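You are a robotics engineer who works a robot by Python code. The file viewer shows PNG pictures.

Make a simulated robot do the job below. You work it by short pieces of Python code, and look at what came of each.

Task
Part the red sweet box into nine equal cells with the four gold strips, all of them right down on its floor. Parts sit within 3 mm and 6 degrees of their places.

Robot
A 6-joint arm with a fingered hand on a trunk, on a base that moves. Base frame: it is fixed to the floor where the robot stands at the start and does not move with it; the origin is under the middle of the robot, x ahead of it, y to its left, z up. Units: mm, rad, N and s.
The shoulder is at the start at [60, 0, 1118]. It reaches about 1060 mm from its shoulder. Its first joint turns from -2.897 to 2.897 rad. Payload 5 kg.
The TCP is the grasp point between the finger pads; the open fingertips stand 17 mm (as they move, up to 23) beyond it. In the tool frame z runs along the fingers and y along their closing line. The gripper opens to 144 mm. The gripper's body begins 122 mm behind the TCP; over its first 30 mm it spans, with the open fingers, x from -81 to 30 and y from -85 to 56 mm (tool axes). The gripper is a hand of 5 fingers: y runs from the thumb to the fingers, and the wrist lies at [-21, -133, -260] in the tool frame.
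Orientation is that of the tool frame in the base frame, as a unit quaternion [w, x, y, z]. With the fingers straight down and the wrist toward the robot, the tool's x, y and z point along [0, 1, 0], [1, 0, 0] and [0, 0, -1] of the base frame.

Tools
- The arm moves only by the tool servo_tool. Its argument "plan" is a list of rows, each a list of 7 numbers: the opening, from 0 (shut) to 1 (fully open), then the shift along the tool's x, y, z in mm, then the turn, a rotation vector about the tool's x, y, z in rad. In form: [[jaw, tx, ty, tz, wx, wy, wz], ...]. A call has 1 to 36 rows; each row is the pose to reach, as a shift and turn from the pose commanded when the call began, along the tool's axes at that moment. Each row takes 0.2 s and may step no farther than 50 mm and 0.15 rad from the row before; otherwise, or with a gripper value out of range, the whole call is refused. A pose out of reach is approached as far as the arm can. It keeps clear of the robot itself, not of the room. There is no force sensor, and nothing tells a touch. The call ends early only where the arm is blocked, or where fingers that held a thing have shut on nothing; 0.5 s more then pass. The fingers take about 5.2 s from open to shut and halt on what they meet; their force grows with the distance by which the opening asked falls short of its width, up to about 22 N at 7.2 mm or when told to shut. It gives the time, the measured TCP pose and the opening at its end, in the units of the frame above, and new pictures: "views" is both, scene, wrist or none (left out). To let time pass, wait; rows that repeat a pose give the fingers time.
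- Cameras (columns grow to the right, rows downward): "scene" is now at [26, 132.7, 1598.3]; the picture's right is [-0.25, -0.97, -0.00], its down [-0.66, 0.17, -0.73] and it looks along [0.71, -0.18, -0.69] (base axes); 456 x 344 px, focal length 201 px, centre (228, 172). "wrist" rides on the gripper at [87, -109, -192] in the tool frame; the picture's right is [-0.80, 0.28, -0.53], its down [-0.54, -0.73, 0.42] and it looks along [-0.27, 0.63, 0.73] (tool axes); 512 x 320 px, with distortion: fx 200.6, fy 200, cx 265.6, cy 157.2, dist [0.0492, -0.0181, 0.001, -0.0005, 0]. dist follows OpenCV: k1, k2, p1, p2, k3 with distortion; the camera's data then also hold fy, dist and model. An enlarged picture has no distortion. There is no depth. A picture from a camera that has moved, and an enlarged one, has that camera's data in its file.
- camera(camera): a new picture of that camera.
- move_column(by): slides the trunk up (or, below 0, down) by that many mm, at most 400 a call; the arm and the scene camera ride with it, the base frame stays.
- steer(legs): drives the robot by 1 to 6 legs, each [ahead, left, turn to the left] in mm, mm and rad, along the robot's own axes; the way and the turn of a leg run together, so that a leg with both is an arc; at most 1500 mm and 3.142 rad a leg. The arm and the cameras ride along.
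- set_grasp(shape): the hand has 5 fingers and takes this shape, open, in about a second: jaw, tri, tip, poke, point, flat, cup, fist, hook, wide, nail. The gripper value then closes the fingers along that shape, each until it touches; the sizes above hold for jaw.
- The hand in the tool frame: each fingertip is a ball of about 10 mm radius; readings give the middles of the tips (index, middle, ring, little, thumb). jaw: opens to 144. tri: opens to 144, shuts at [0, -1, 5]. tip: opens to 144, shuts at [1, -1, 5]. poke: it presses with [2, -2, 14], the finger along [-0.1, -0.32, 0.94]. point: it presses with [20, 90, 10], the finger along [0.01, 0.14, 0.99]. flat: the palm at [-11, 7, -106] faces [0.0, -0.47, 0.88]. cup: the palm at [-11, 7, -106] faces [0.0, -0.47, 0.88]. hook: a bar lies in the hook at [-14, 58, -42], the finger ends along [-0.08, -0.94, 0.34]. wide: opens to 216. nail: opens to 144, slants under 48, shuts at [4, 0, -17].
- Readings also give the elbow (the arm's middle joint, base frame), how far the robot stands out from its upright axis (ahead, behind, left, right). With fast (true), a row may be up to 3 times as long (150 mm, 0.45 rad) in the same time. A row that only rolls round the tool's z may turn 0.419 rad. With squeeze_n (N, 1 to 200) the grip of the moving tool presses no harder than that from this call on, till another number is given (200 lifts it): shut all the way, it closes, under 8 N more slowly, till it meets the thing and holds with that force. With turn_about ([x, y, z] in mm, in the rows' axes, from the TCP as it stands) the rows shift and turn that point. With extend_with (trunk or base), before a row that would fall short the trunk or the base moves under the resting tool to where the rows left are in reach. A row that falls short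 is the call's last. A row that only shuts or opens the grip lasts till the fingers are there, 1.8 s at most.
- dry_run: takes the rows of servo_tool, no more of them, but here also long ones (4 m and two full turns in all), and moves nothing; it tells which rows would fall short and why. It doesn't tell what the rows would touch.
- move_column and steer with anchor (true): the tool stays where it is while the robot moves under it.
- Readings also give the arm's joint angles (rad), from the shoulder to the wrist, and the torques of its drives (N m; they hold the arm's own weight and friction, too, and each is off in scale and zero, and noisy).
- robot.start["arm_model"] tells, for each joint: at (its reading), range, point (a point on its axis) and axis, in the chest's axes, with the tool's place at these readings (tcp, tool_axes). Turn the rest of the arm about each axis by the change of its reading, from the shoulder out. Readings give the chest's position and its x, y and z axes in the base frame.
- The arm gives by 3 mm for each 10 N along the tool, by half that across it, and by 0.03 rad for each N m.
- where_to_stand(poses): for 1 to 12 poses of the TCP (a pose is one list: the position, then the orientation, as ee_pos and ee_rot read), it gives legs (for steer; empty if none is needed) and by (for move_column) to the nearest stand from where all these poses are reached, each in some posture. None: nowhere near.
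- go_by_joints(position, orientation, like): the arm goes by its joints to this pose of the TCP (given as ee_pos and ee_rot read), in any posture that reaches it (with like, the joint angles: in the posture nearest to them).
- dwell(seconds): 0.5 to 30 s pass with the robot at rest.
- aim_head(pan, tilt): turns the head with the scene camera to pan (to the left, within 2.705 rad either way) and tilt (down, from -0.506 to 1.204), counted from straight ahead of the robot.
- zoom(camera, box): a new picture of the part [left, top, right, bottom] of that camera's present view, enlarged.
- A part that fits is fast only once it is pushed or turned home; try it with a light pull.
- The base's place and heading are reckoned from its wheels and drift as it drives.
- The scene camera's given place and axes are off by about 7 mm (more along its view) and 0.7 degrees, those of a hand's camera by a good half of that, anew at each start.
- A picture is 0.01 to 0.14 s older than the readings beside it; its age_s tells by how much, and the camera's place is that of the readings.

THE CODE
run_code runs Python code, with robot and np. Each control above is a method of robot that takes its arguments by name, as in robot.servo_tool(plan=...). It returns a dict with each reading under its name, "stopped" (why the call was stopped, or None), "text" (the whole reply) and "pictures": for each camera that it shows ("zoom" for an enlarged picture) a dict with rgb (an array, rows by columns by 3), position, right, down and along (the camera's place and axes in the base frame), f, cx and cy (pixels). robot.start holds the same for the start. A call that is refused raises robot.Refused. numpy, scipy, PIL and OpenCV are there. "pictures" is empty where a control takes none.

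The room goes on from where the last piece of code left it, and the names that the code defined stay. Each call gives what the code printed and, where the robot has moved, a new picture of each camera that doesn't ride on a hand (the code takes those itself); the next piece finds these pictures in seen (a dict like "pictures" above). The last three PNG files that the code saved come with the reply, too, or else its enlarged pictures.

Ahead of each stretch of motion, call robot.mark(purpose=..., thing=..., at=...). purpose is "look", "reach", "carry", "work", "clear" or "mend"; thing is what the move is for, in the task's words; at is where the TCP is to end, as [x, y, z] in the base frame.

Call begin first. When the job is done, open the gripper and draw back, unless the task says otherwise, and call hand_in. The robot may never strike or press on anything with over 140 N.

Request:
begin()

```text
The code runs in /workdir/runs/start0.
clock: 0.0
ee_pos: [314.8, -391.0, 995.0]
ee_rot: [0.0, 0.707, 0.707, 0.0]
opening: 143.8
shape: jaw
fingertips: [[9.5, 81.6, 4.8], [-16.4, 81.9, 6.6], [-39.5, 83.1, -0.3], [-62.0, 80.8, -26.5], [-0.5, -82.8, 2.7]]
joint angles: [1.286, 0.099, 0.0, 2.1, 0.522, 1.075, -2.079]
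joint torques: [-3.08, -20.44, 0.89, -14.6, 2.07, 1.16, 0.19]
elbow: [82.5, -72.3, 1465.1]
trunk travel left (down, up): [-527.0, 63.0]
robot x, y, heading: [-0.1, -2.6, 0.001]
stands out: [421.0, 319.0, 319.0, 480.0]
chest position: [-0.4, -1.2, 1117.9]
chest axes: [[1.0, 0.0, -0.0001], [0.0, 1.0, 0.0007], [0.0001, -0.0007, 1.0]]
head pan, tilt: [-0.251, 0.754]
at 0 s; pictures: scene
```

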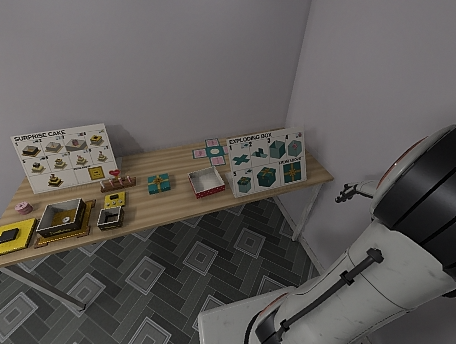

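```python
print(robot.start.keys())
print(robot.start['arm_model'])
p=robot.start['pictures']['scene']
print({k:v for k,v in p.items() if k!='rgb'})
z=robot.zoom(camera='scene',box=[80,130,250,240])
z2=robot.zoom(camera='scene',box=[170,150,246,207])
z3=robot.zoom(camera='scene',box=[85,155,161,212])
print(z['text'])
```

```text
dict_keys(['stopped', 'text', 'clock', 'ee_pos', 'ee_rot', 'opening', 'shape', 'fingertips', 'joint angles', 'joint torques', 'elbow', 'trunk travel left (down, up)', 'robot x, y, heading', 'stands out', 'chest position', 'chest axes', 'head pan, tilt', 'pictures', 'arm_model'])
{'at': [1.28631, 0.09966, 0.0, 2.09998, 0.52273, 1.07565, -2.07921], 'range': [[-2.86234, 2.86234], [-1.46608, 2.05949], [0.0, 0.0], [0.03491, 2.56563], [-2.86234, 2.86234], [-2.86234, 2.86234], [-3.00197, 3.00197]], 'point': [[59.9, 0.6, -171.4], [59.9, 0.7, 0.2], [62.9, -9.3, 105.8], [80.7, -70.2, 348.4], [117.0, -194.2, 302.9], [180.3, -410.9, 139.0], [222.4, -410.9, 83.0]], 'axis': [[0.0001, -0.0007, -1.0], [0.9598, 0.2806, -0.0001], [0.0, 0.0, 0.0], [0.9598, 0.2806, -0.0001], [0.227, -0.7766, -0.5876], [0.905, -0.4217, 0.0558], [0.6016, -0.0006, -0.7988]], 'slides': [False, False, False, False, False, False, False], 'tcp': [313.6, -389.8, -121.3], 'tool_axes': [[0.0002, 1.0, -0.0006], [1.0, -0.0002, -0.0003], [-0.0003, -0.0006, -1.0]]}
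{'position': array([  26. ,  132.7, 1598.3]), 'right': array([-2.490e-01, -9.685e-01, -6.000e-04]), 'down': array([-0.6634,  0.171 , -0.7285]), 'along': array([ 0.7057, -0.181 , -0.6851]), 'f': 201.2, 'cx': 228.0, 'cy': 172.0, 'age_s': 0.093}
2.68 times; it has an f, cx and cy of its own
at 0 s; pictures: 002_zoom.png, 003_zoom.png, 004_zoom.png
```

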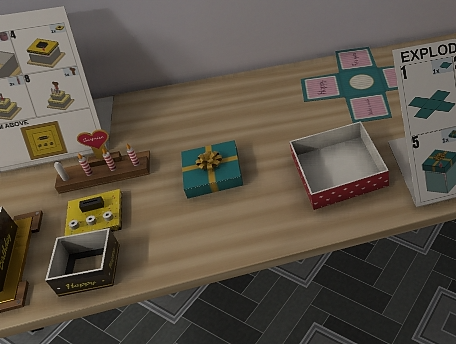

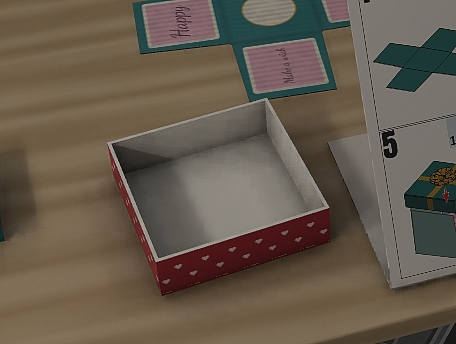

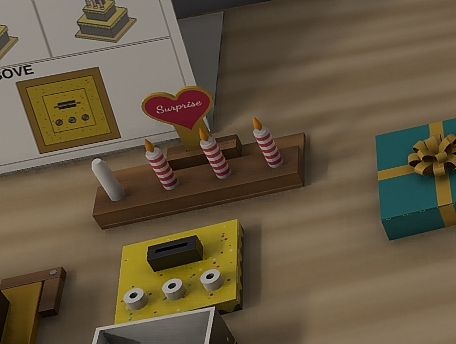

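```python
z=robot.zoom(camera='scene',box=[220,115,350,213])
z2=robot.zoom(camera='scene',box=[0,170,114,256])
z3=robot.zoom(camera='scene',box=[280,135,356,192])
```

```text
at 0 s; pictures: 005_zoom.png, 006_zoom.png, 007_zoom.png
```

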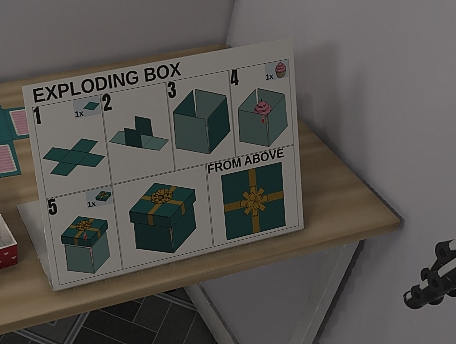

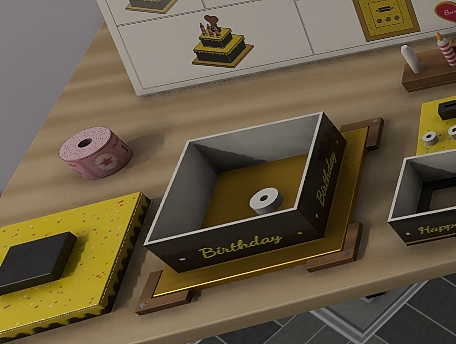

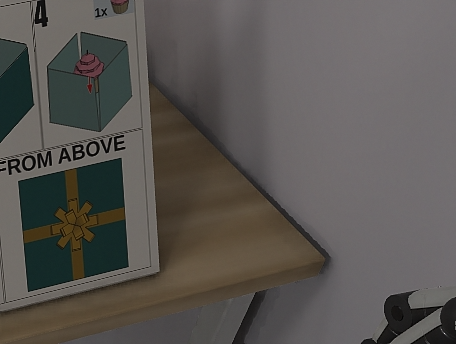

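```python
robot.mark(purpose='look',thing='gold strips',at=[314.8,-391,995])
r=robot.aim_head(pan=0.75,tilt=0.65)
print(r['text'])
```

```text
clock: 1.7
ee_pos: [315.1, -390.6, 995.5]
ee_rot: [0.0, 0.707, 0.707, 0.001]
opening: 143.8
shape: jaw
fingertips: [[9.5, 81.6, 4.8], [-16.4, 81.9, 6.6], [-39.5, 83.1, -0.3], [-62.0, 80.8, -26.5], [-0.5, -82.8, 2.7]]
joint angles: [1.286, 0.099, 0.0, 2.1, 0.522, 1.077, -2.077]
joint torques: [-3.19, -20.16, 0.76, -14.59, 2.08, 1.24, 0.15]
elbow: [82.5, -72.3, 1465.1]
trunk travel left (down, up): [-527.0, 63.0]
robot x, y, heading: [-0.1, -2.6, 0.001]
stands out: [422.0, 319.0, 319.0, 480.0]
chest position: [-0.4, -1.2, 1117.9]
chest axes: [[1.0, 0.0, 0.0], [0.0, 1.0, 0.0006], [0.0, -0.0006, 1.0]]
head pan, tilt: [0.75, 0.649]
at 2 s; pictures: scene
```

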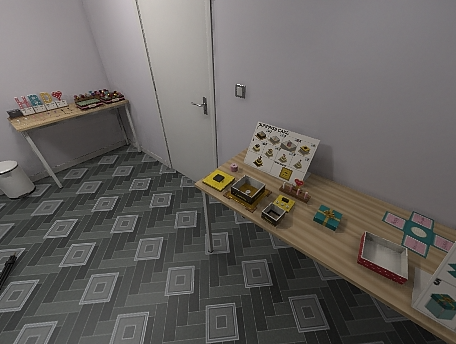

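```python
p=seen['scene'];print({k:v for k,v in p.items() if k!='rgb'})
z=robot.zoom(camera='scene',box=[0,70,140,175])
z2=robot.zoom(camera='scene',box=[0,80,72,134])
z3=robot.zoom(camera='scene',box=[62,72,134,126])
```

```text
{'position': array([   8.4,  218.4, 1608. ]), 'right': array([ 6.818e-01, -7.315e-01, -5.000e-04]), 'down': array([-0.4422, -0.4116, -0.7969]), 'along': array([ 0.5827,  0.5435, -0.6041]), 'f': 201.2, 'cx': 228.0, 'cy': 172.0, 'age_s': 0.093}
at 2 s; pictures: 010_zoom.png, 011_zoom.png, 012_zoom.png
```

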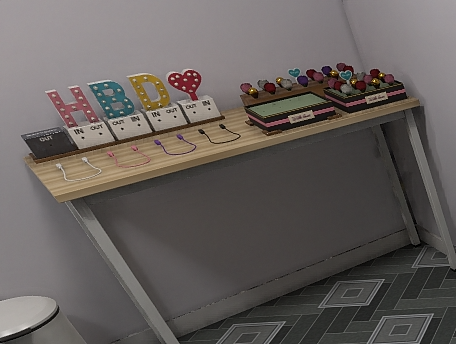

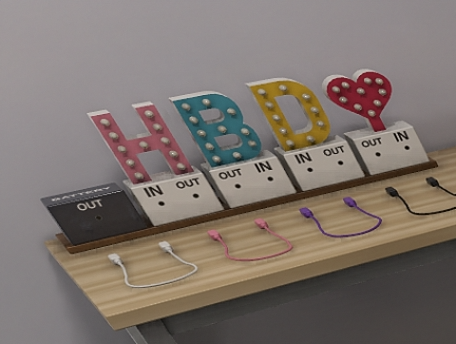

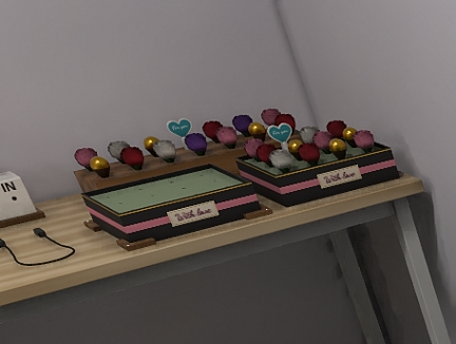

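```python
r=robot.aim_head(pan=2.15,tilt=0.55)
p=r['pictures']['scene'];print({k:v for k,v in p.items() if k!='rgb'})
```

```text
{'position': array([-112.8,  235.8, 1617.3]), 'right': array([8.373e-01, 5.467e-01, 3.000e-04]), 'down': array([ 0.2863, -0.4379, -0.8522]), 'along': array([-0.4657,  0.7137, -0.5232]), 'f': 201.2, 'cx': 228.0, 'cy': 172.0, 'age_s': 0.086}
at 4 s; pictures: scene
```

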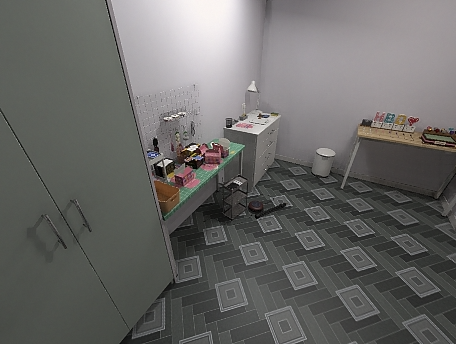

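```python
z=robot.zoom(camera='scene',box=[135,125,255,215])
z2=robot.zoom(camera='scene',box=[215,95,287,149])
z3=robot.zoom(camera='scene',box=[140,155,212,209])
```

```text
at 4 s; pictures: 015_zoom.png, 016_zoom.png, 017_zoom.png
```

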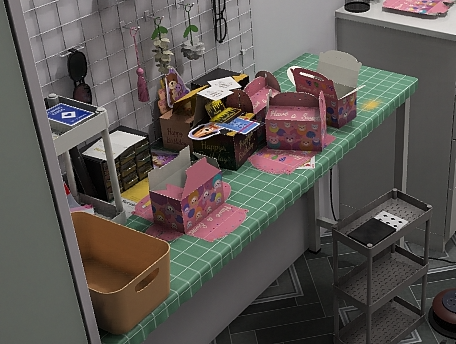

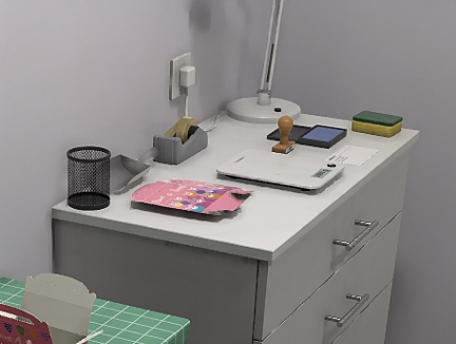

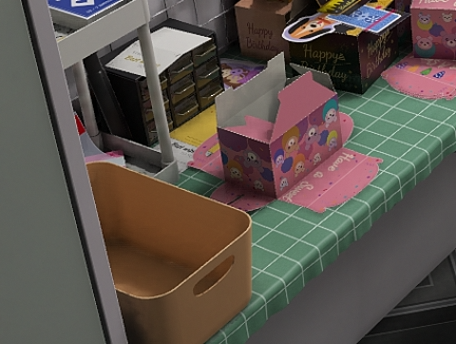

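```python
r=robot.aim_head(pan=-2.0,tilt=0.55)
p=r['pictures']['scene'];print({k:v for k,v in p.items() if k!='rgb'})
```

```text
{'position': array([-100.1,   66.7, 1617.2]), 'right': array([-9.096e-01,  4.155e-01,  3.000e-04]), 'down': array([ 0.2175,  0.4768, -0.8517]), 'along': array([-0.354 , -0.7746, -0.5241]), 'f': 201.2, 'cx': 228.0, 'cy': 172.0, 'age_s': 0.116}
at 7 s; pictures: scene
```

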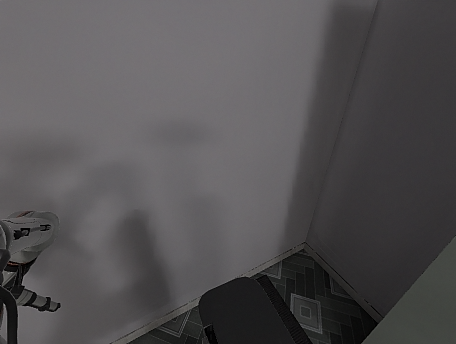

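```python
r=robot.aim_head(pan=0.0,tilt=0.7)
p=r['pictures']['scene'];print({k:v for k,v in p.items() if k!='rgb'})
w=robot.camera(camera='wrist')
from PIL import Image
Image.fromarray(w['pictures']['wrist']['rgb']).save('w.png')
print({k:v for k,v in w['pictures']['wrist'].items() if k!='rgb'})
z=robot.zoom(camera='scene',box=[220,120,380,240])
Image.fromarray(z['pictures']['zoom']['rgb']).save('z.png')
```

```text
{'position': array([  31.3,  154.9, 1603.2]), 'right': array([ 1.4e-03, -1.0e+00, -7.0e-04]), 'down': array([-6.444e-01, -4.000e-04, -7.647e-01]), 'along': array([ 0.7647,  0.0015, -0.6444]), 'f': 201.2, 'cx': 228.0, 'cy': 172.0, 'age_s': 0.108}
{'position': array([ 204.2, -302.4, 1188.4]), 'right': array([ 0.2845, -0.7964,  0.5336]), 'down': array([-0.7259, -0.5426, -0.4228]), 'along': array([ 0.6262, -0.267 , -0.7325]), 'f': 200.6, 'cx': 265.6, 'cy': 157.2, 'fy': 200.0, 'dist': array([ 0.0492, -0.0181,  0.001 , -0.0005,  0.    ]), 'model': 'radial', 'age_s': 0.103}
at 10 s; pictures: scene, w.png, z.png
```

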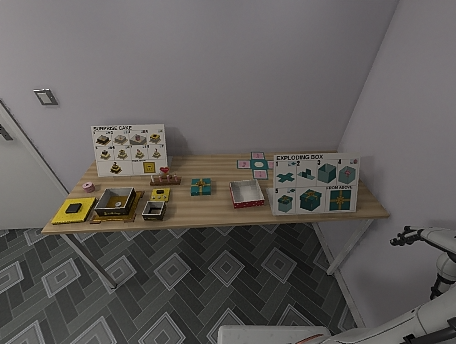

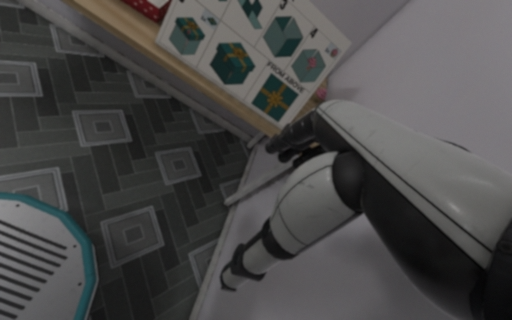

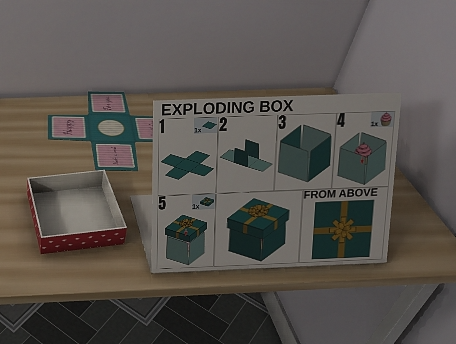

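```python
import cv2
from scipy.spatial.transform import Rotation as Rot
np.set_printoptions(precision=3,suppress=True)
def ray(p,u,v):
    if 'dist' in p and p['dist'] is not None:
        K=np.array([[p['f'],0,p['cx']],[0,p.get('fy',p['f']),p['cy']],[0,0,1]])
        x,y=cv2.undistortPoints(np.array([[[u,v]]],float),K,np.array(p['dist'],float))[0,0]
    else:
        x=(u-p['cx'])/p['f'];y=(v-p['cy'])/p.get('fy',p['f'])
    d=np.array(p['along'])+x*np.array(p['right'])+y*np.array(p['down'])
    return np.array(p['position'],float),d/np.linalg.norm(d)
def onz(p,u,v,z):
    o,d=ray(p,u,v);return o+d*(z-o[2])/d[2]
def proj(p,X):
    X=np.atleast_2d(np.array(X,float))-np.array(p['position'])
    c=np.stack([X@np.array(p['right']),X@np.array(p['down']),X@np.array(p['along'])],1)
    if 'dist' in p and p['dist'] is not None:
        K=np.array([[p['f'],0,p['cx']],[0,p.get('fy',p['f']),p['cy']],[0,0,1]])
        return cv2.projectPoints(c,np.zeros(3),np.zeros(3),K,np.array(p['dist'],float))[0][:,0]
    return np.stack([p['cx']+p['f']*c[:,0]/c[:,2],p['cy']+p.get('fy',p['f'])*c[:,1]/c[:,2]],1)
def tri(obs):
    A=np.zeros((3,3));b=np.zeros(3);R=[]
    for p,u,v in obs:
        o,d=ray(p,u,v);M=np.eye(3)-np.outer(d,d);A+=M;b+=M@o;R.append((o,M))
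    X=np.linalg.solve(A,b)
    return X,[round(float(np.linalg.norm(M@(X-o))),2) for o,M in R]
def meta(p): return {k:v for k,v in p.items() if k!='rgb'}
def zm(cam,box): return robot.zoom(camera=cam,box=[float(b) for b in box])['pictures']['zoom']
def save(p,name,s=2,gain=1.0):
    a=p['rgb'] if isinstance(p,dict) else p
    a=np.clip(a.astype(float)*gain,0,255).astype(np.uint8)
    Image.fromarray(a).resize((int(a.shape[1]*s),int(a.shape[0]*s)),Image.BICUBIC).save(name)
S0=z['pictures']['zoom']
W0=zm('wrist',[110,0,366,160])
save(S0,'a.png',2,1.5);save(W0,'b.png',2,1.5)
print(meta(S0),meta(W0))
```

```text
{'position': array([  31.3,  154.9, 1603.2]), 'right': array([ 0.001, -1.   , -0.001]), 'down': array([-0.644, -0.   , -0.765]), 'along': array([ 0.765,  0.002, -0.644]), 'f': 573.5, 'cx': 22.8, 'cy': 149.2, 'age_s': 0.108} {'position': array([ 204.2, -302.4, 1188.4]), 'right': array([ 0.284, -0.796,  0.534]), 'down': array([-0.726, -0.543, -0.423]), 'along': array([ 0.626, -0.267, -0.733]), 'f': 408.4, 'cx': 309.5, 'cy': 314.2, 'age_s': 0.103}
at 10 s; pictures: a.png, b.png
```

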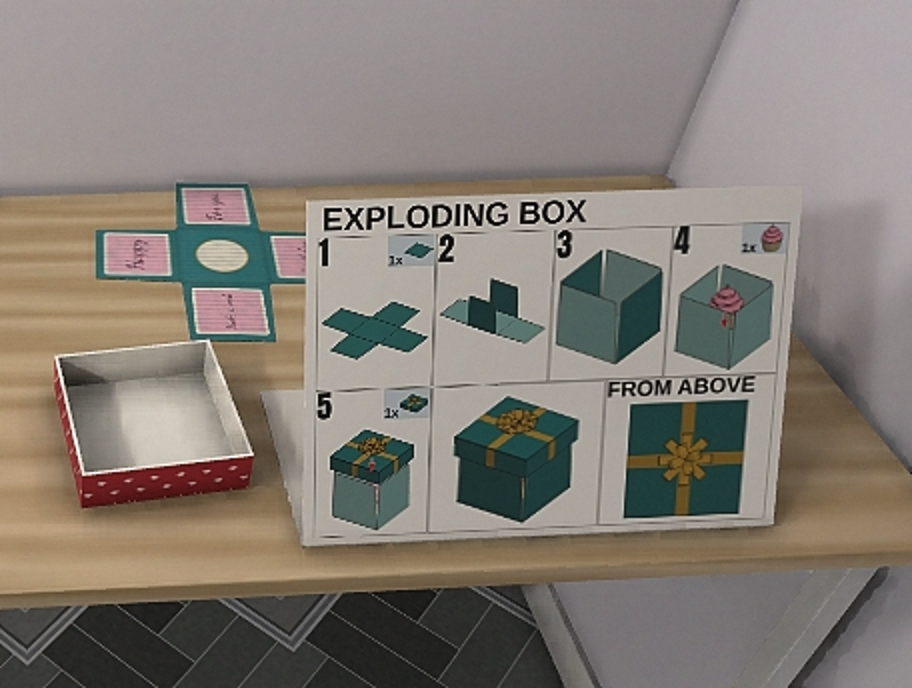

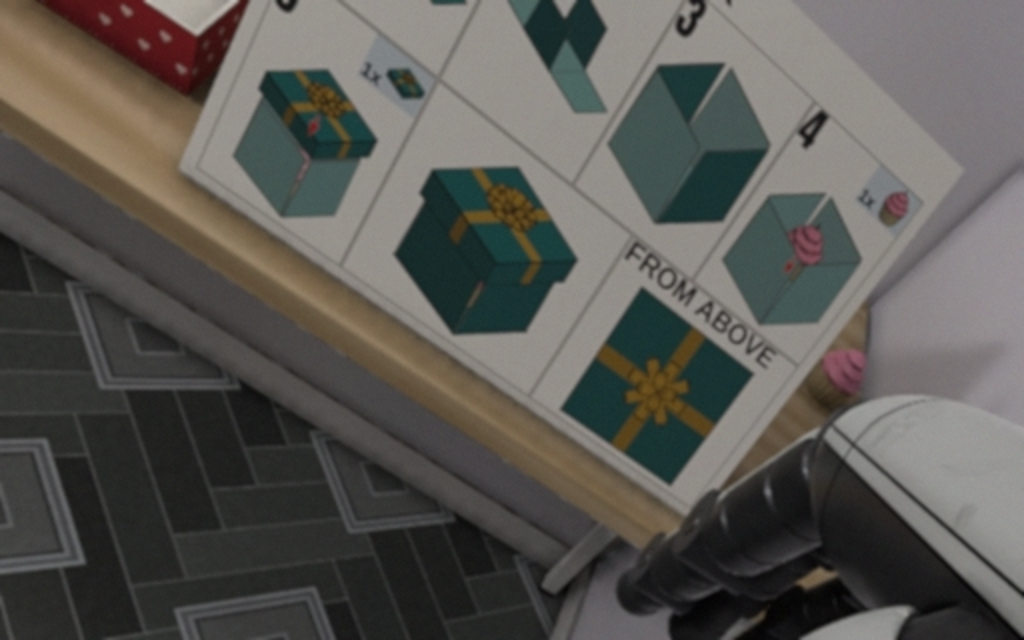

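```python
print('card bl',tri([(S0,303/2,547/2),(W0,180/2,170/2)]))
print('card tr',tri([(S0,802/2,187/2),(W0,963/2,170/2)]))
print('box fr bottom',tri([(S0,251/2,487/2),(W0,190/2,94/2)]))
print('box fr top',tri([(S0,254/2,455/2),(W0,195/2,36/2)]))
print('grid',tri([(S0,428/2,532/2),(W0,341/2,265/2)]))
for zt in (740,750,760):
  print(zt,[onz(S0,u/2,v/2,zt).round() for u,v in [(0,597),(900,555),(0,196),(667,176),(775,525),(261,392)]])
```

```text
card bl (array([653.292, -66.804, 793.043]), [2.69, 2.69])
card tr (array([ 823.293, -468.303, 1050.361]), [9.34, 9.34])
box fr bottom (array([720.009, -30.284, 793.365]), [3.33, 3.33])
box fr top (array([721.534, -28.018, 832.415]), [5.14, 5.14])
grid (array([ 658.371, -173.522,  806.016]), [3.63, 3.63])
740 [array([642., 197., 740.]), array([ 689., -632.,  740.]), array([1263.,  217.,  740.]), array([1310., -673.,  740.]), array([ 724., -533.,  740.]), array([901., -73., 740.])]
750 [array([635., 197., 750.]), array([ 681., -622.,  750.]), array([1249.,  216.,  750.]), array([1295., -664.,  750.]), array([ 716., -525.,  750.]), array([891., -70., 750.])]
760 [array([628., 196., 760.]), array([ 674., -613.,  760.]), array([1235.,  215.,  760.]), array([1280., -654.,  760.]), array([ 708., -517.,  760.]), array([881., -67., 760.])]
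at 10 s; pictures: none, as the robot has not moved
```

```python
robot.mark(purpose='look',thing='gold strips',at=[535,-190,1055])
r=robot.move_column(by=60)
r=robot.steer(legs=[[220,200,0]])
print(r['text'])
p=r['pictures']['scene'];print(meta(p))
S1=zm('scene',[230,130,430,281]);save(S1,'a.png',2,1.5)
```

```text
clock: 13.2
ee_pos: [529.9, -185.2, 1056.5]
ee_rot: [0.0, 0.707, 0.707, 0.001]
opening: 143.9
shape: jaw
fingertips: [[9.5, 81.6, 4.8], [-16.4, 81.9, 6.6], [-39.5, 83.1, -0.3], [-62.0, 80.8, -26.5], [-0.5, -82.8, 2.7]]
joint angles: [1.286, 0.099, 0.0, 2.1, 0.522, 1.077, -2.079]
joint torques: [-3.07, -19.5, 1.32, -15.24, 2.19, 1.29, 0.14]
elbow: [299.8, 133.8, 1526.1]
trunk travel left (down, up): [-587.0, 3.0]
robot x, y, heading: [214.9, 206.7, 0.001]
stands out: [421.0, 319.0, 319.0, 480.0]
chest position: [216.3, 205.7, 1177.7]
chest axes: [[1.0, 0.0004, 0.0003], [-0.0004, 1.0, 0.001], [-0.0003, -0.001, 1.0]]
head pan, tilt: [0.002, 0.7]
{'position': array([ 247.6,  360.3, 1663.3]), 'right': array([ 0.002, -1.   , -0.001]), 'down': array([-0.644, -0.   , -0.765]), 'along': array([ 0.765,  0.002, -0.644]), 'f': 201.2, 'cx': 228.0, 'cy': 172.0, 'age_s': 0.094}
at 13 s; pictures: scene, a.png
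```

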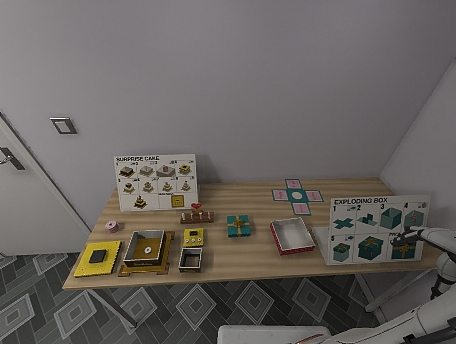

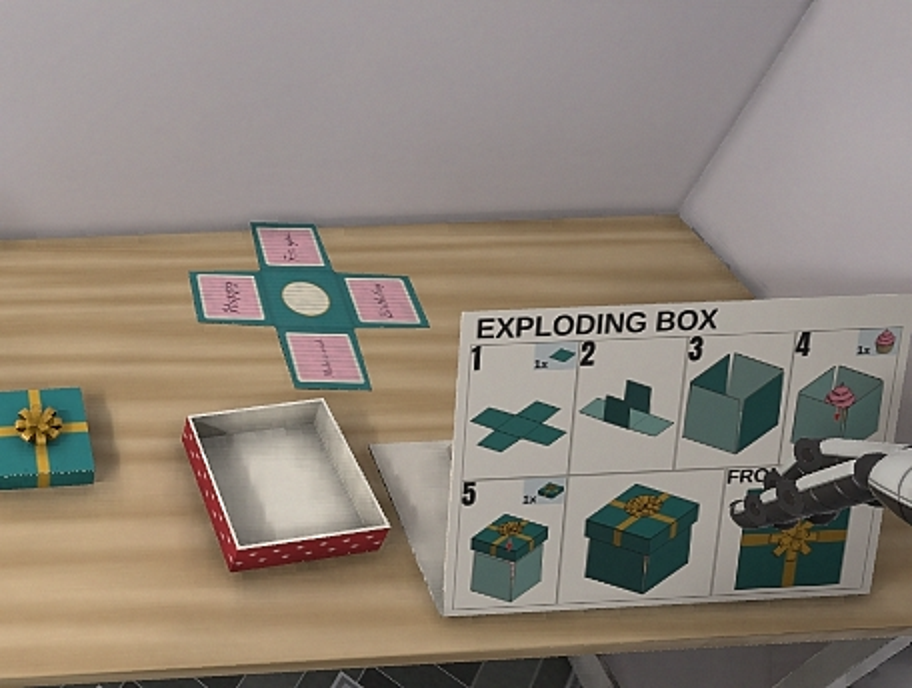

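```python
w=robot.camera(camera='wrist')['pictures']['wrist'];save(w,'b.png',2,1.5)
print('card tl',tri([(S0,306/2,201/2),(S1,462/2,313/2)]))
print('card bl',tri([(S0,303/2,547/2),(S1,444/2,615/2)]))
print('foot',tri([(S0,261/2,392/2),(S1,369/2,444/2)]))
for a,b in [((54,356),(188,417)),((208,340),(325,399)),((254,455),(390,526)),((83,474),(234,548)),((83,507),(230,572)),((176,184),(251,223)),((96,231),(189,272))]:
    print(tri([(S0,a[0]/2,a[1]/2),(S1,b[0]/2,b[1]/2)]))
print([onz(S1,u/2,v/2,790).round() for u,v in [(462,313),(900,295),(444,615),(680,215),(0,670),(900,625)]])
```

```text
card tl (array([ 801.014,  -56.219, 1057.747]), [1.24, 1.24])
card bl (array([654.441, -67.334, 795.816]), [0.05, 0.05])
foot (array([846.813, -57.921, 792.975]), [0.9, 0.9])
(array([848.201, 149.136, 840.463]), [1.11, 1.11])
(array([869.46,  -3.28, 843.04]), [0.32, 0.32])
(array([723.858, -28.844, 835.725]), [1.19, 1.19])
(array([705.311, 125.249, 829.709]), [2.75, 2.75])
(array([700.649, 124.08 , 791.066]), [2.05, 2.05])
(array([1210.059,   -4.301,  794.984]), [0.42, 0.42])
(array([1115.295,   98.118,  792.779]), [0.81, 0.81])
[array([1044., -238.,  790.]), array([1076., -821.,  790.]), array([657., -70., 790.]), array([1233., -624.,  790.]), array([606., 354., 790.]), array([ 648., -498.,  790.])]
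at 13 s; pictures: b.png
```

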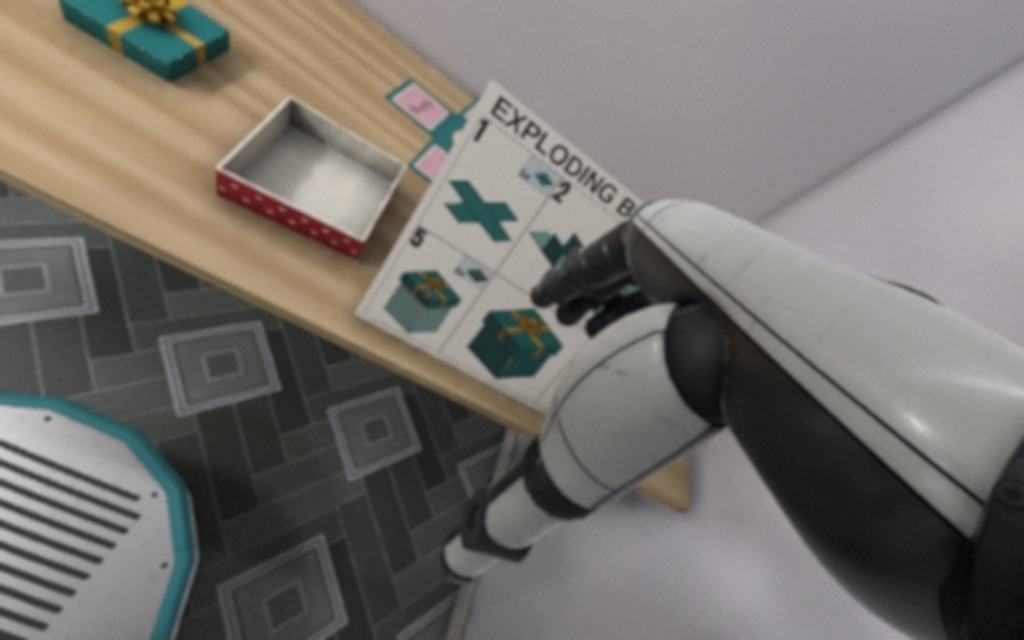

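```python
from scipy.spatial.transform import Slerp
def q2R(q): return Rot.from_quat([q[1],q[2],q[3],q[0]]).as_matrix()
def R2q(R):
    q=Rot.from_matrix(R).as_quat();return [q[3],q[0],q[1],q[2]]
ST={'r':r}
def cur(): return np.array(ST['r']['ee_pos'],float),q2R(ST['r']['ee_rot'])
R0=np.array([[0,1,0],[1,0,0],[0,0,-1.]]).T
def Rz(a): return Rot.from_euler('z',a,degrees=True).as_matrix()
def rows_for(way,jaw,step=45,astep=0.13,start=None):
    P0,Q0=start if start is not None else cur()
    rows=[];Pp,Qp=P0,Q0
    for w in way:
        P,Q=np.array(w[0],float),w[1]
        st=w[2] if len(w)>2 and w[2] else step
        j=w[3] if len(w)>3 else jaw
        ang=np.linalg.norm(Rot.from_matrix(Qp.T@Q).as_rotvec())
        n=max(1,int(np.ceil(max(np.linalg.norm(P-Pp)/st,ang/astep)-1e-6)))
        sl=Slerp([0,1],Rot.from_matrix([Qp,Q]))
        for i in range(1,n+1):
            t=i/n;Pi=Pp+(P-Pp)*t;Qi=sl(t).as_matrix()
            rows.append([float(j)]+list(map(float,Q0.T@(Pi-P0)))+list(map(float,Rot.from_matrix(Q0.T@Qi).as_rotvec())))
        Pp,Qp=P,Q
    return rows
def brief(r):
    print('t',r['clock'],'pos',r['ee_pos'],'rot',r['ee_rot'],'open',r['opening'],'stopped',r['stopped'])
    print(' q',r['joint angles'],'tq',r['joint torques'],'elbow',r['elbow'])
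def go(way,jaw,step=45,views='both',start=None,**kw):
    rows=rows_for(way,jaw,step,start=start)
    r=robot.servo_tool(plan=rows,views=views,**kw);ST['r']=r;brief(r);return r
def dry(way,jaw=1,step=45):
    rows=rows_for(way,jaw,step);print(len(rows),'rows');d=robot.dry_run(plan=rows);print(d['text']);return d
d=dry([([620,-210,1140],R0),([960,-330,1150],R0)])
print(d.keys())
```

```text
12 rows
would fall short: row 11, 12 (row 11: the arm is stretched; short by 17.0 mm and 0.0 rad; no clear posture reaches the last pose from here; it does with the base 200.0 mm ahead and 0.0 to the left; it does with the tool turned by [-0.367, -0.367, 0.0] rad about the base axes; with extend_with the robot looks for a place from which the rows are in reach)
fingertips at the last pose, as now bent (base frame): [[1042.0, -320.0, 1144.0], [1043.0, -345.0, 1143.0], [1044.0, -368.0, 1149.0], [1041.0, -390.0, 1175.0], [878.0, -329.0, 1146.0]]
dict_keys(['stopped', 'text', 'would fall short', 'fingertips at the last pose, as now bent (base frame)', 'pictures'])
at 13 s; pictures: scene
```

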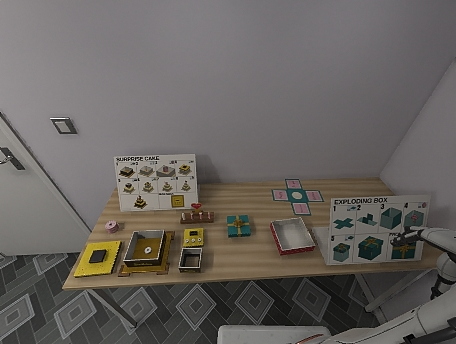

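```python
way=[([640,-200,1135],Rz(-10)@R0),([890,-290,1140],Rz(-30)@R0)]
d=dry(way,0.3)
if not d['would fall short'] or 'no' in str(d['would fall short'])[:4].lower():
    robot.mark(purpose='look',thing='gold strips',at=[890,-290,1140])
    r=go(way,0.3)
    save(r['pictures']['wrist'],'b.png',2,1.5)
print(d['would fall short'])
```

```text
10 rows
every row is in reach
fingertips at the last pose, as now bent (base frame): [[965.0, -322.0, 1134.0], [954.0, -344.0, 1133.0], [943.0, -364.0, 1139.0], [929.0, -382.0, 1165.0], [819.0, -247.0, 1136.0]]
Traceback (most recent call last):
  File "code14", line 3, in <module>
    if not d['would fall short'] or 'no' in str(d['would fall short'])[:4].lower():
           ~^^^^^^^^^^^^^^^^^^^^
KeyError: 'would fall short'
at 13 s; pictures: scene
```

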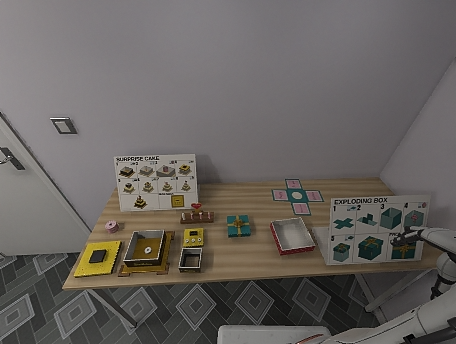

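```python
robot.mark(purpose='look',thing='gold strips',at=[890,-290,1140])
r=go(way,0.3)
save(r['pictures']['wrist'],'b.png',2,1.5)
```

```text
t 16.3 pos [892.7, -291.8, 1138.9] rot [-0.001, 0.865, 0.501, -0.002] open 43.3 stopped None
 q [0.744, 0.681, 0.0, 1.052, -0.059, 0.916, -0.552] tq [-3.18, -35.8, 1.62, -19.65, 0.61, -1.85, 0.06] elbow [462.9, 33.7, 1430.0]
at 16 s; pictures: scene, b.png
```

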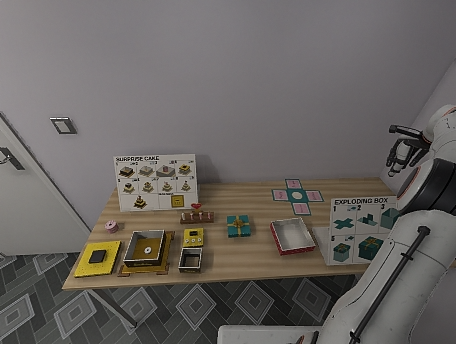

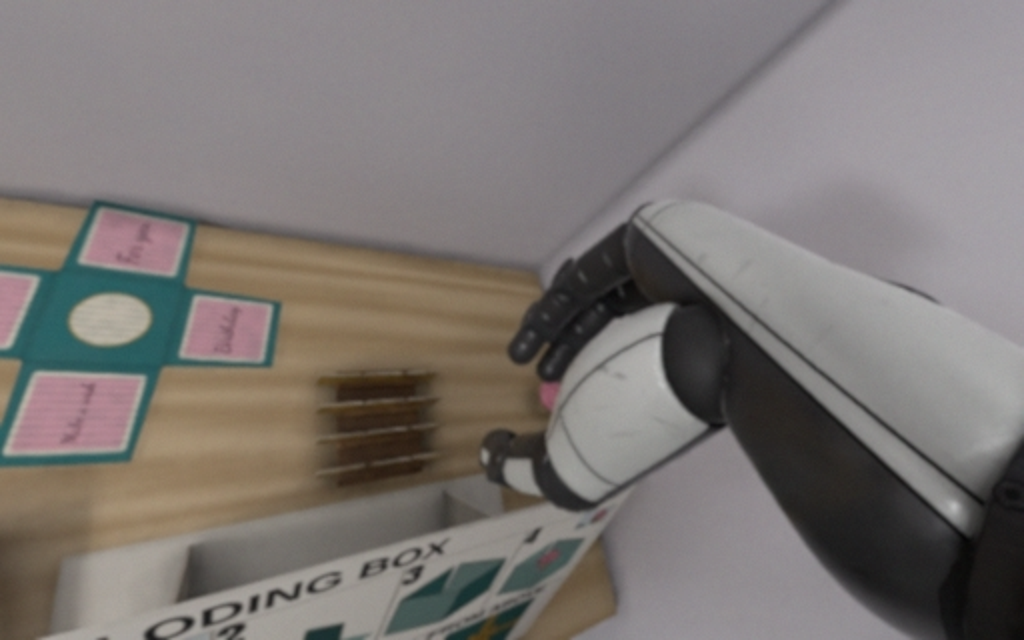

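```python
WA=r['pictures']['wrist']
W1=zm('wrist',[130,175,250,250]);save(W1,'a.png',2,1.8);print(meta(W1))
W1b=zm('wrist',[0,160,300,320]);save(W1b,'b.png',2,1.8);print(meta(W1b))
```

```text
{'position': array([ 843.3, -162.8, 1330. ]), 'right': array([-0.147, -0.832,  0.535]), 'down': array([-0.902, -0.109, -0.417]), 'along': array([ 0.405, -0.544, -0.735]), 'f': 860.2, 'cx': 574.1, 'cy': -74.7, 'age_s': 0.117}
{'position': array([ 843.3, -162.8, 1330. ]), 'right': array([-0.147, -0.832,  0.535]), 'down': array([-0.902, -0.109, -0.417]), 'along': array([ 0.405, -0.544, -0.735]), 'f': 348.7, 'cx': 452.2, 'cy': 35.7, 'age_s': 0.117}
at 16 s; pictures: a.png, b.png
```

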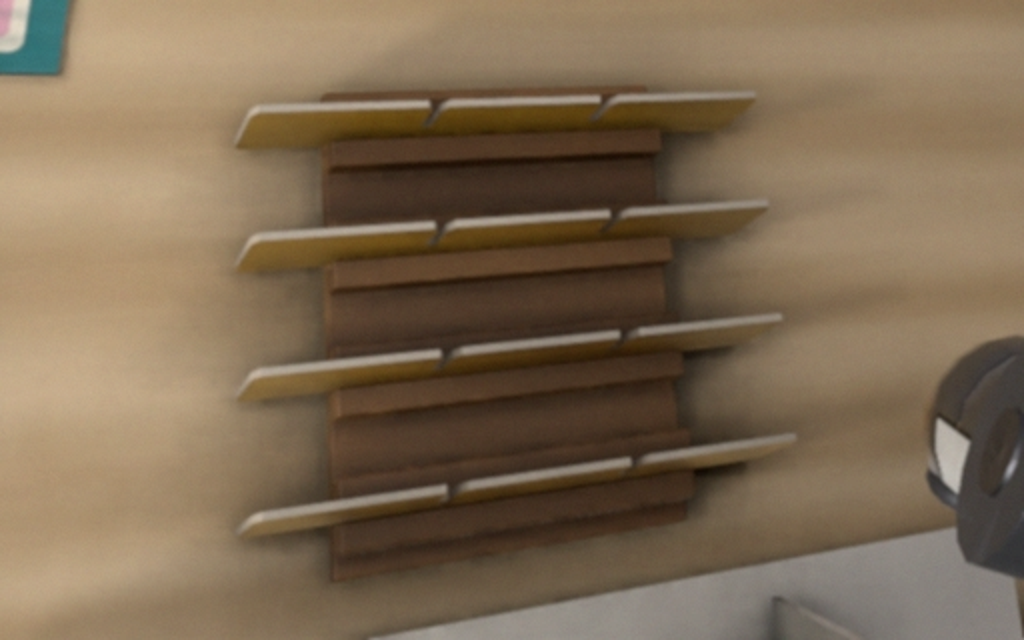

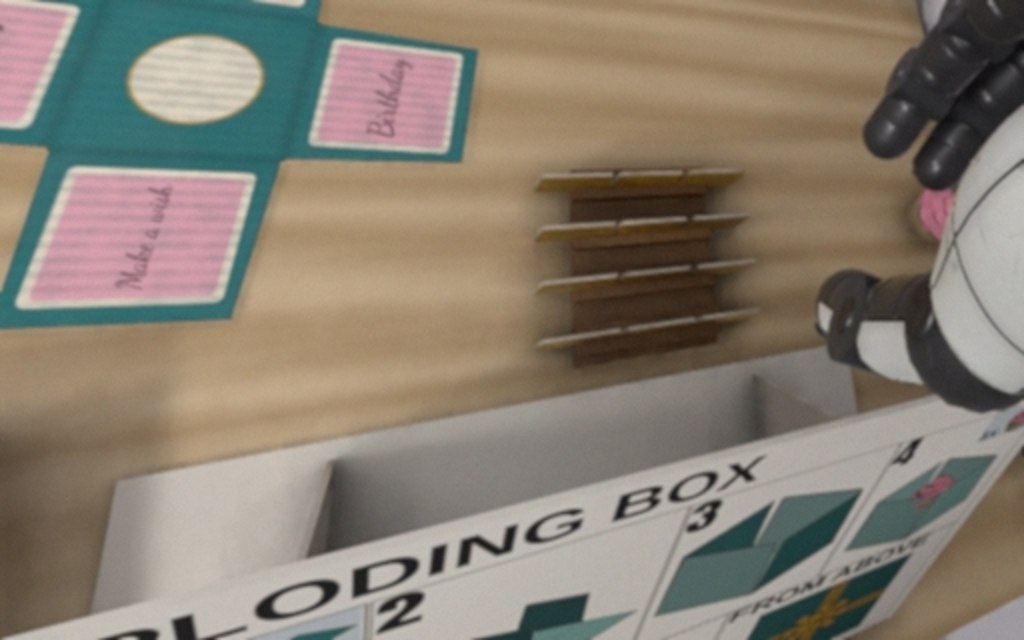

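```python
W1c=zm('wrist',[155,180,225,224]);save(W1c,'a.png',3,1.8)
W1d=zm('wrist',[155,202,225,246]);save(W1d,'b.png',3,1.8)
for zt in (835,840):
  for pts in [[(256,105),(436,101),(606,97),(756,93)],[(255,237),(442,223),(616,211),(768,202)],[(255,372),(448,351),(626,332),(782,316)],[(255,517),(453,486),(638,459),(797,436)]]:
    print([onz(W1,u/2,v/2,zt).round(1)[:2] for u,v in pts])
print('rack',[onz(W1,u/2,v/2,795).round(1)[:2] for u,v in [(332,582),(688,520)]])
print('foot',[onz(W1b,u/2,v/2,793).round(1)[:2] for u,v in [(119,480),(848,345)]])
print('cross',[onz(W1b,u/2,v/2,793).round(1)[:2] for u,v in [(478,50),(462,161),(233,317)]],[onz(S1,u/2,v/2,793).round(1)[:2] for u,v in [(408,276),(430,327),(371,390)]])
print('card top',[onz(W1b,u/2,v/2,1057).round(1)[:2] for u,v in [(0,636),(935,397)]])
```

```text
[array([1003.9, -222.2]), array([1006.4, -267.8]), array([1009.1, -315.8]), array([1012. , -362.8])]
[array([ 968.3, -224. ]), array([ 971.5, -270. ]), array([ 974.6, -318. ]), array([ 977.2, -364.7])]
[array([ 933.9, -225.9]), array([ 936.9, -272.1]), array([ 939.8, -320.1]), array([ 942.5, -367. ])]
[array([ 899.1, -227.9]), array([ 902.3, -274. ]), array([ 905.1, -322.5]), array([ 907.8, -369.3])]
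[array([1002.3, -221.6]), array([1004.8, -266.7]), array([1007.5, -314.2]), array([1010.3, -360.8])]
[array([ 967. , -223.3]), array([ 970.2, -268.9]), array([ 973.3, -316.4]), array([ 975.8, -362.6])]
[array([ 933. , -225.3]), array([ 935.9, -271. ]), array([ 938.8, -318.5]), array([ 941.5, -364.9])]
[array([ 898.6, -227.2]), array([ 901.7, -272.8]), array([ 904.5, -320.9]), array([ 907.2, -367.3])]
rack [array([ 885.4, -252.6]), array([ 891.5, -350. ])]
foot [array([857.8, -51. ]), array([ 879.4, -459.1])]
cross [array([1111.2, -179.3]), array([1025.7, -177.3]), array([931.5, -78.8])] [array([1107. , -190.5]), array([1017.6, -187.1]), array([920. , -82.6])]
card top [array([822.6, -93.7]), array([ 836.6, -353.1])]
at 16 s; pictures: a.png, b.png
```

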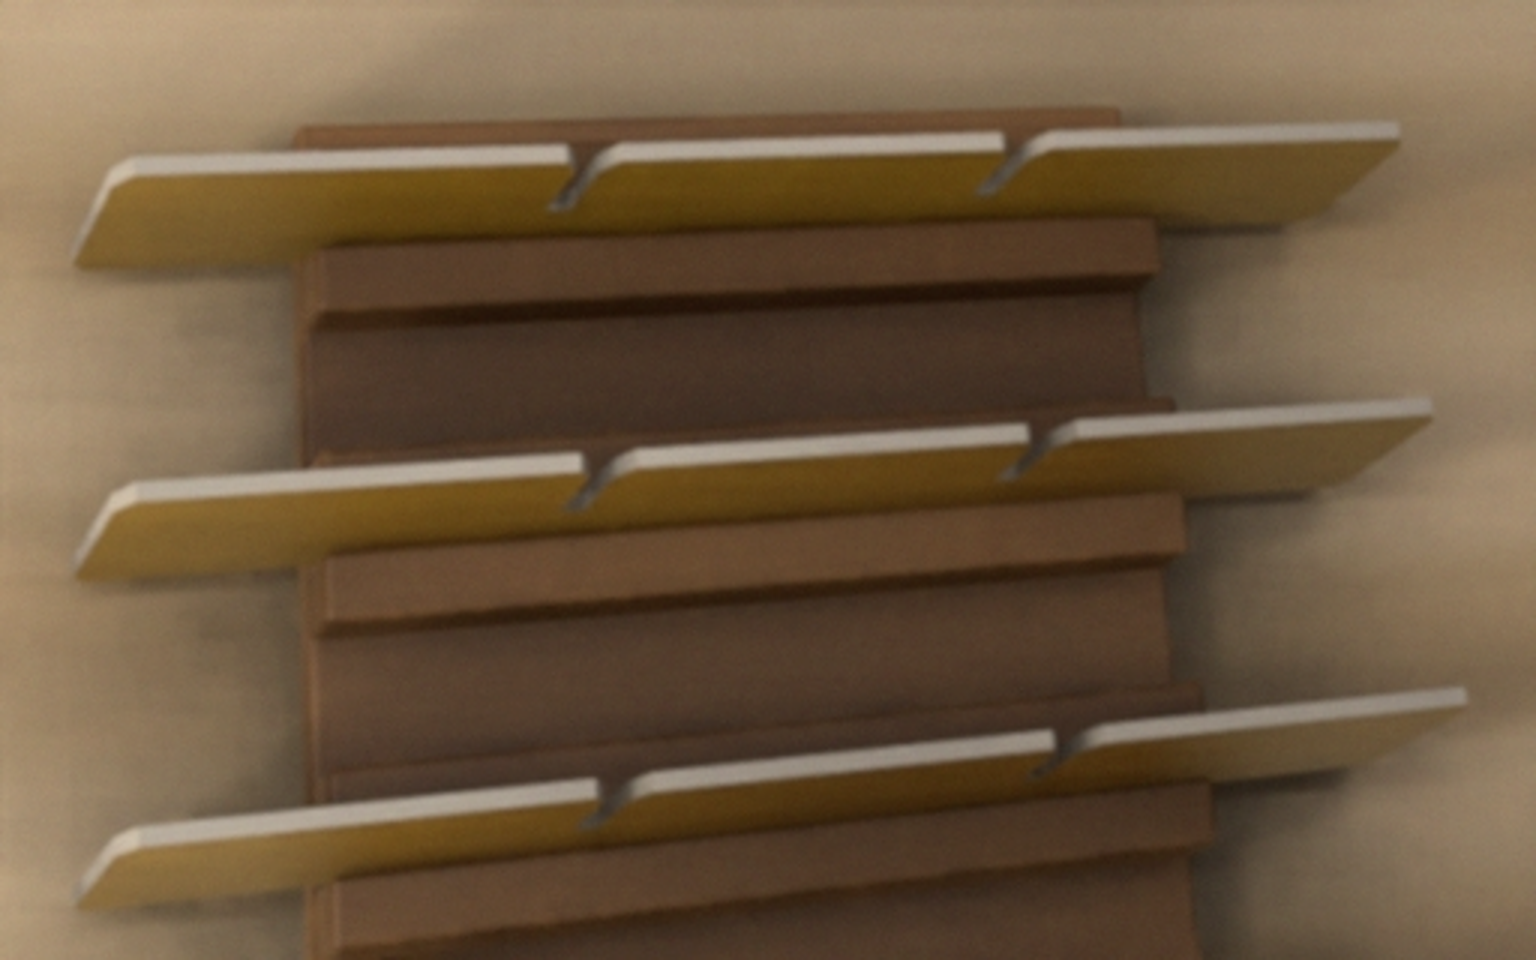

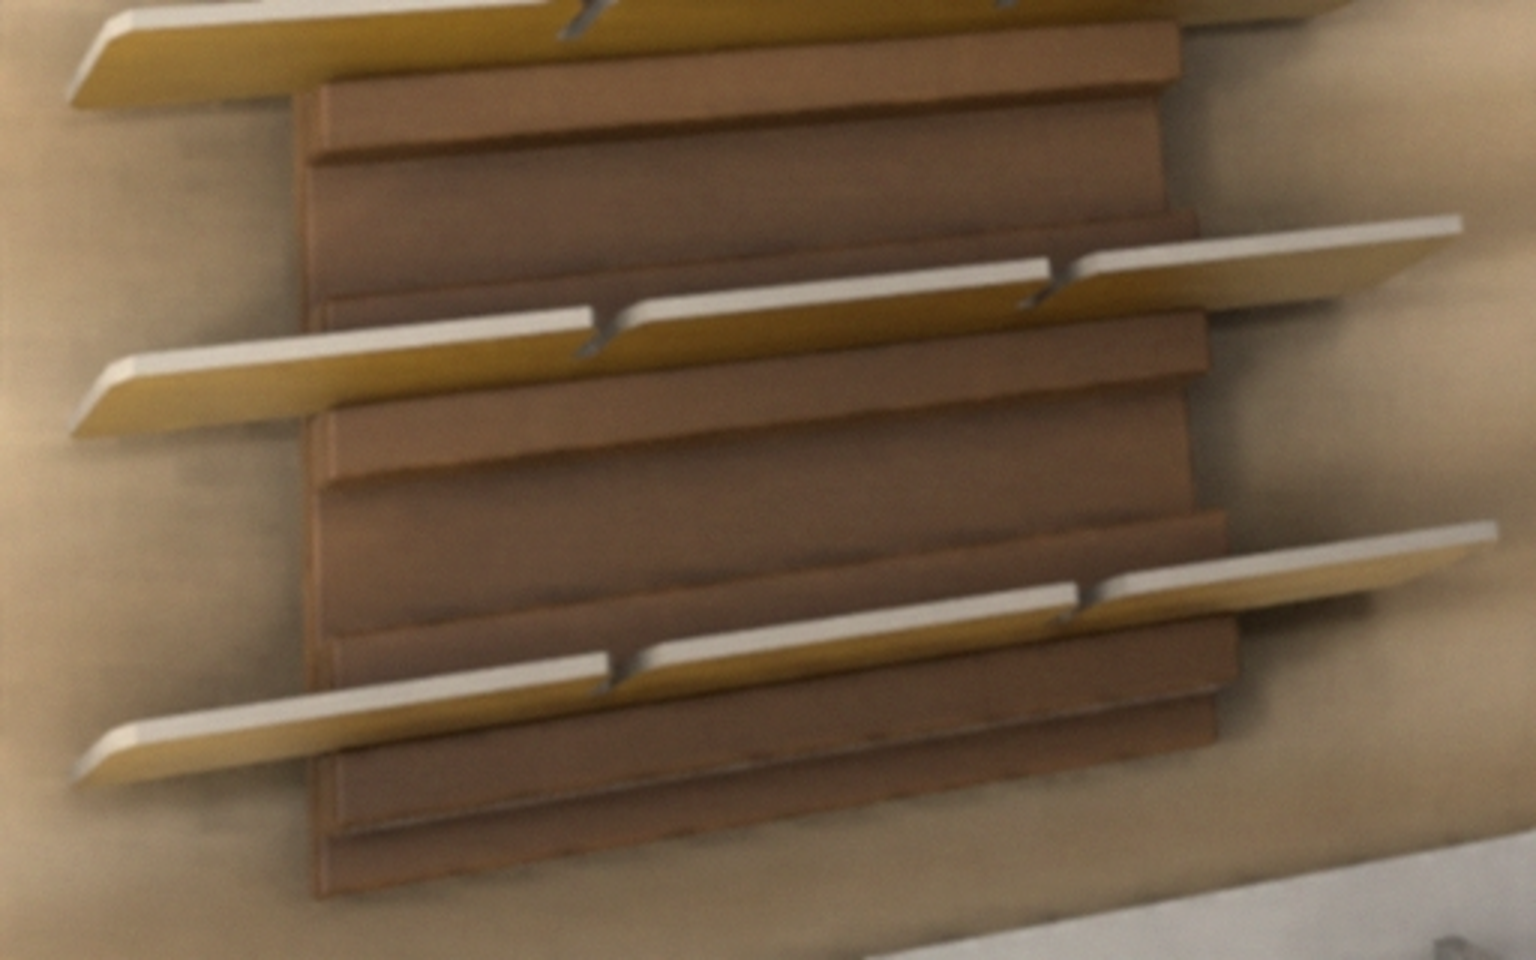

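```python
robot.mark(purpose='reach',thing='gold strip',at=[903,-297,830])
r=robot.set_grasp(shape='tip');ST['r']=r;print(r['text'])
w=robot.camera(camera='wrist')['pictures']['wrist'];save(w,'b.png',2,1.5)
SB1=zm('scene',[262,212,326,260]);save(SB1,'a.png',3,1.5)
SH=zm('scene',[356,100,456,200]);save(SH,'c.png',2,1.5)
```

```text
clock: 17.2
ee_pos: [892.8, -292.1, 1138.8]
ee_rot: [-0.001, 0.865, 0.501, -0.002]
opening: 135.9
shape: tip
fingertips: [[0.1, 75.8, 6.0], [-13.1, -5.1, -60.9], [-36.4, -11.1, -75.3], [-52.0, -12.0, -80.4], [0.3, -80.3, 3.3]]
joint angles: [0.742, 0.681, 0.0, 1.051, -0.061, 0.916, -0.55]
joint torques: [-2.84, -35.93, 1.4, -18.56, 0.5, -1.68, 0.07]
elbow: [464.6, 34.6, 1430.4]
trunk travel left (down, up): [-587.0, 3.0]
robot x, y, heading: [215.0, 206.8, 0.001]
stands out: [757.0, 319.0, 319.0, 592.0]
chest position: [219.7, 205.2, 1178.7]
chest axes: [[1.0, 0.0004, -0.0012], [-0.0004, 1.0, 0.001], [0.0012, -0.001, 1.0]]
head pan, tilt: [0.002, 0.7]
at 17 s; pictures: scene, b.png, a.png, c.png
```

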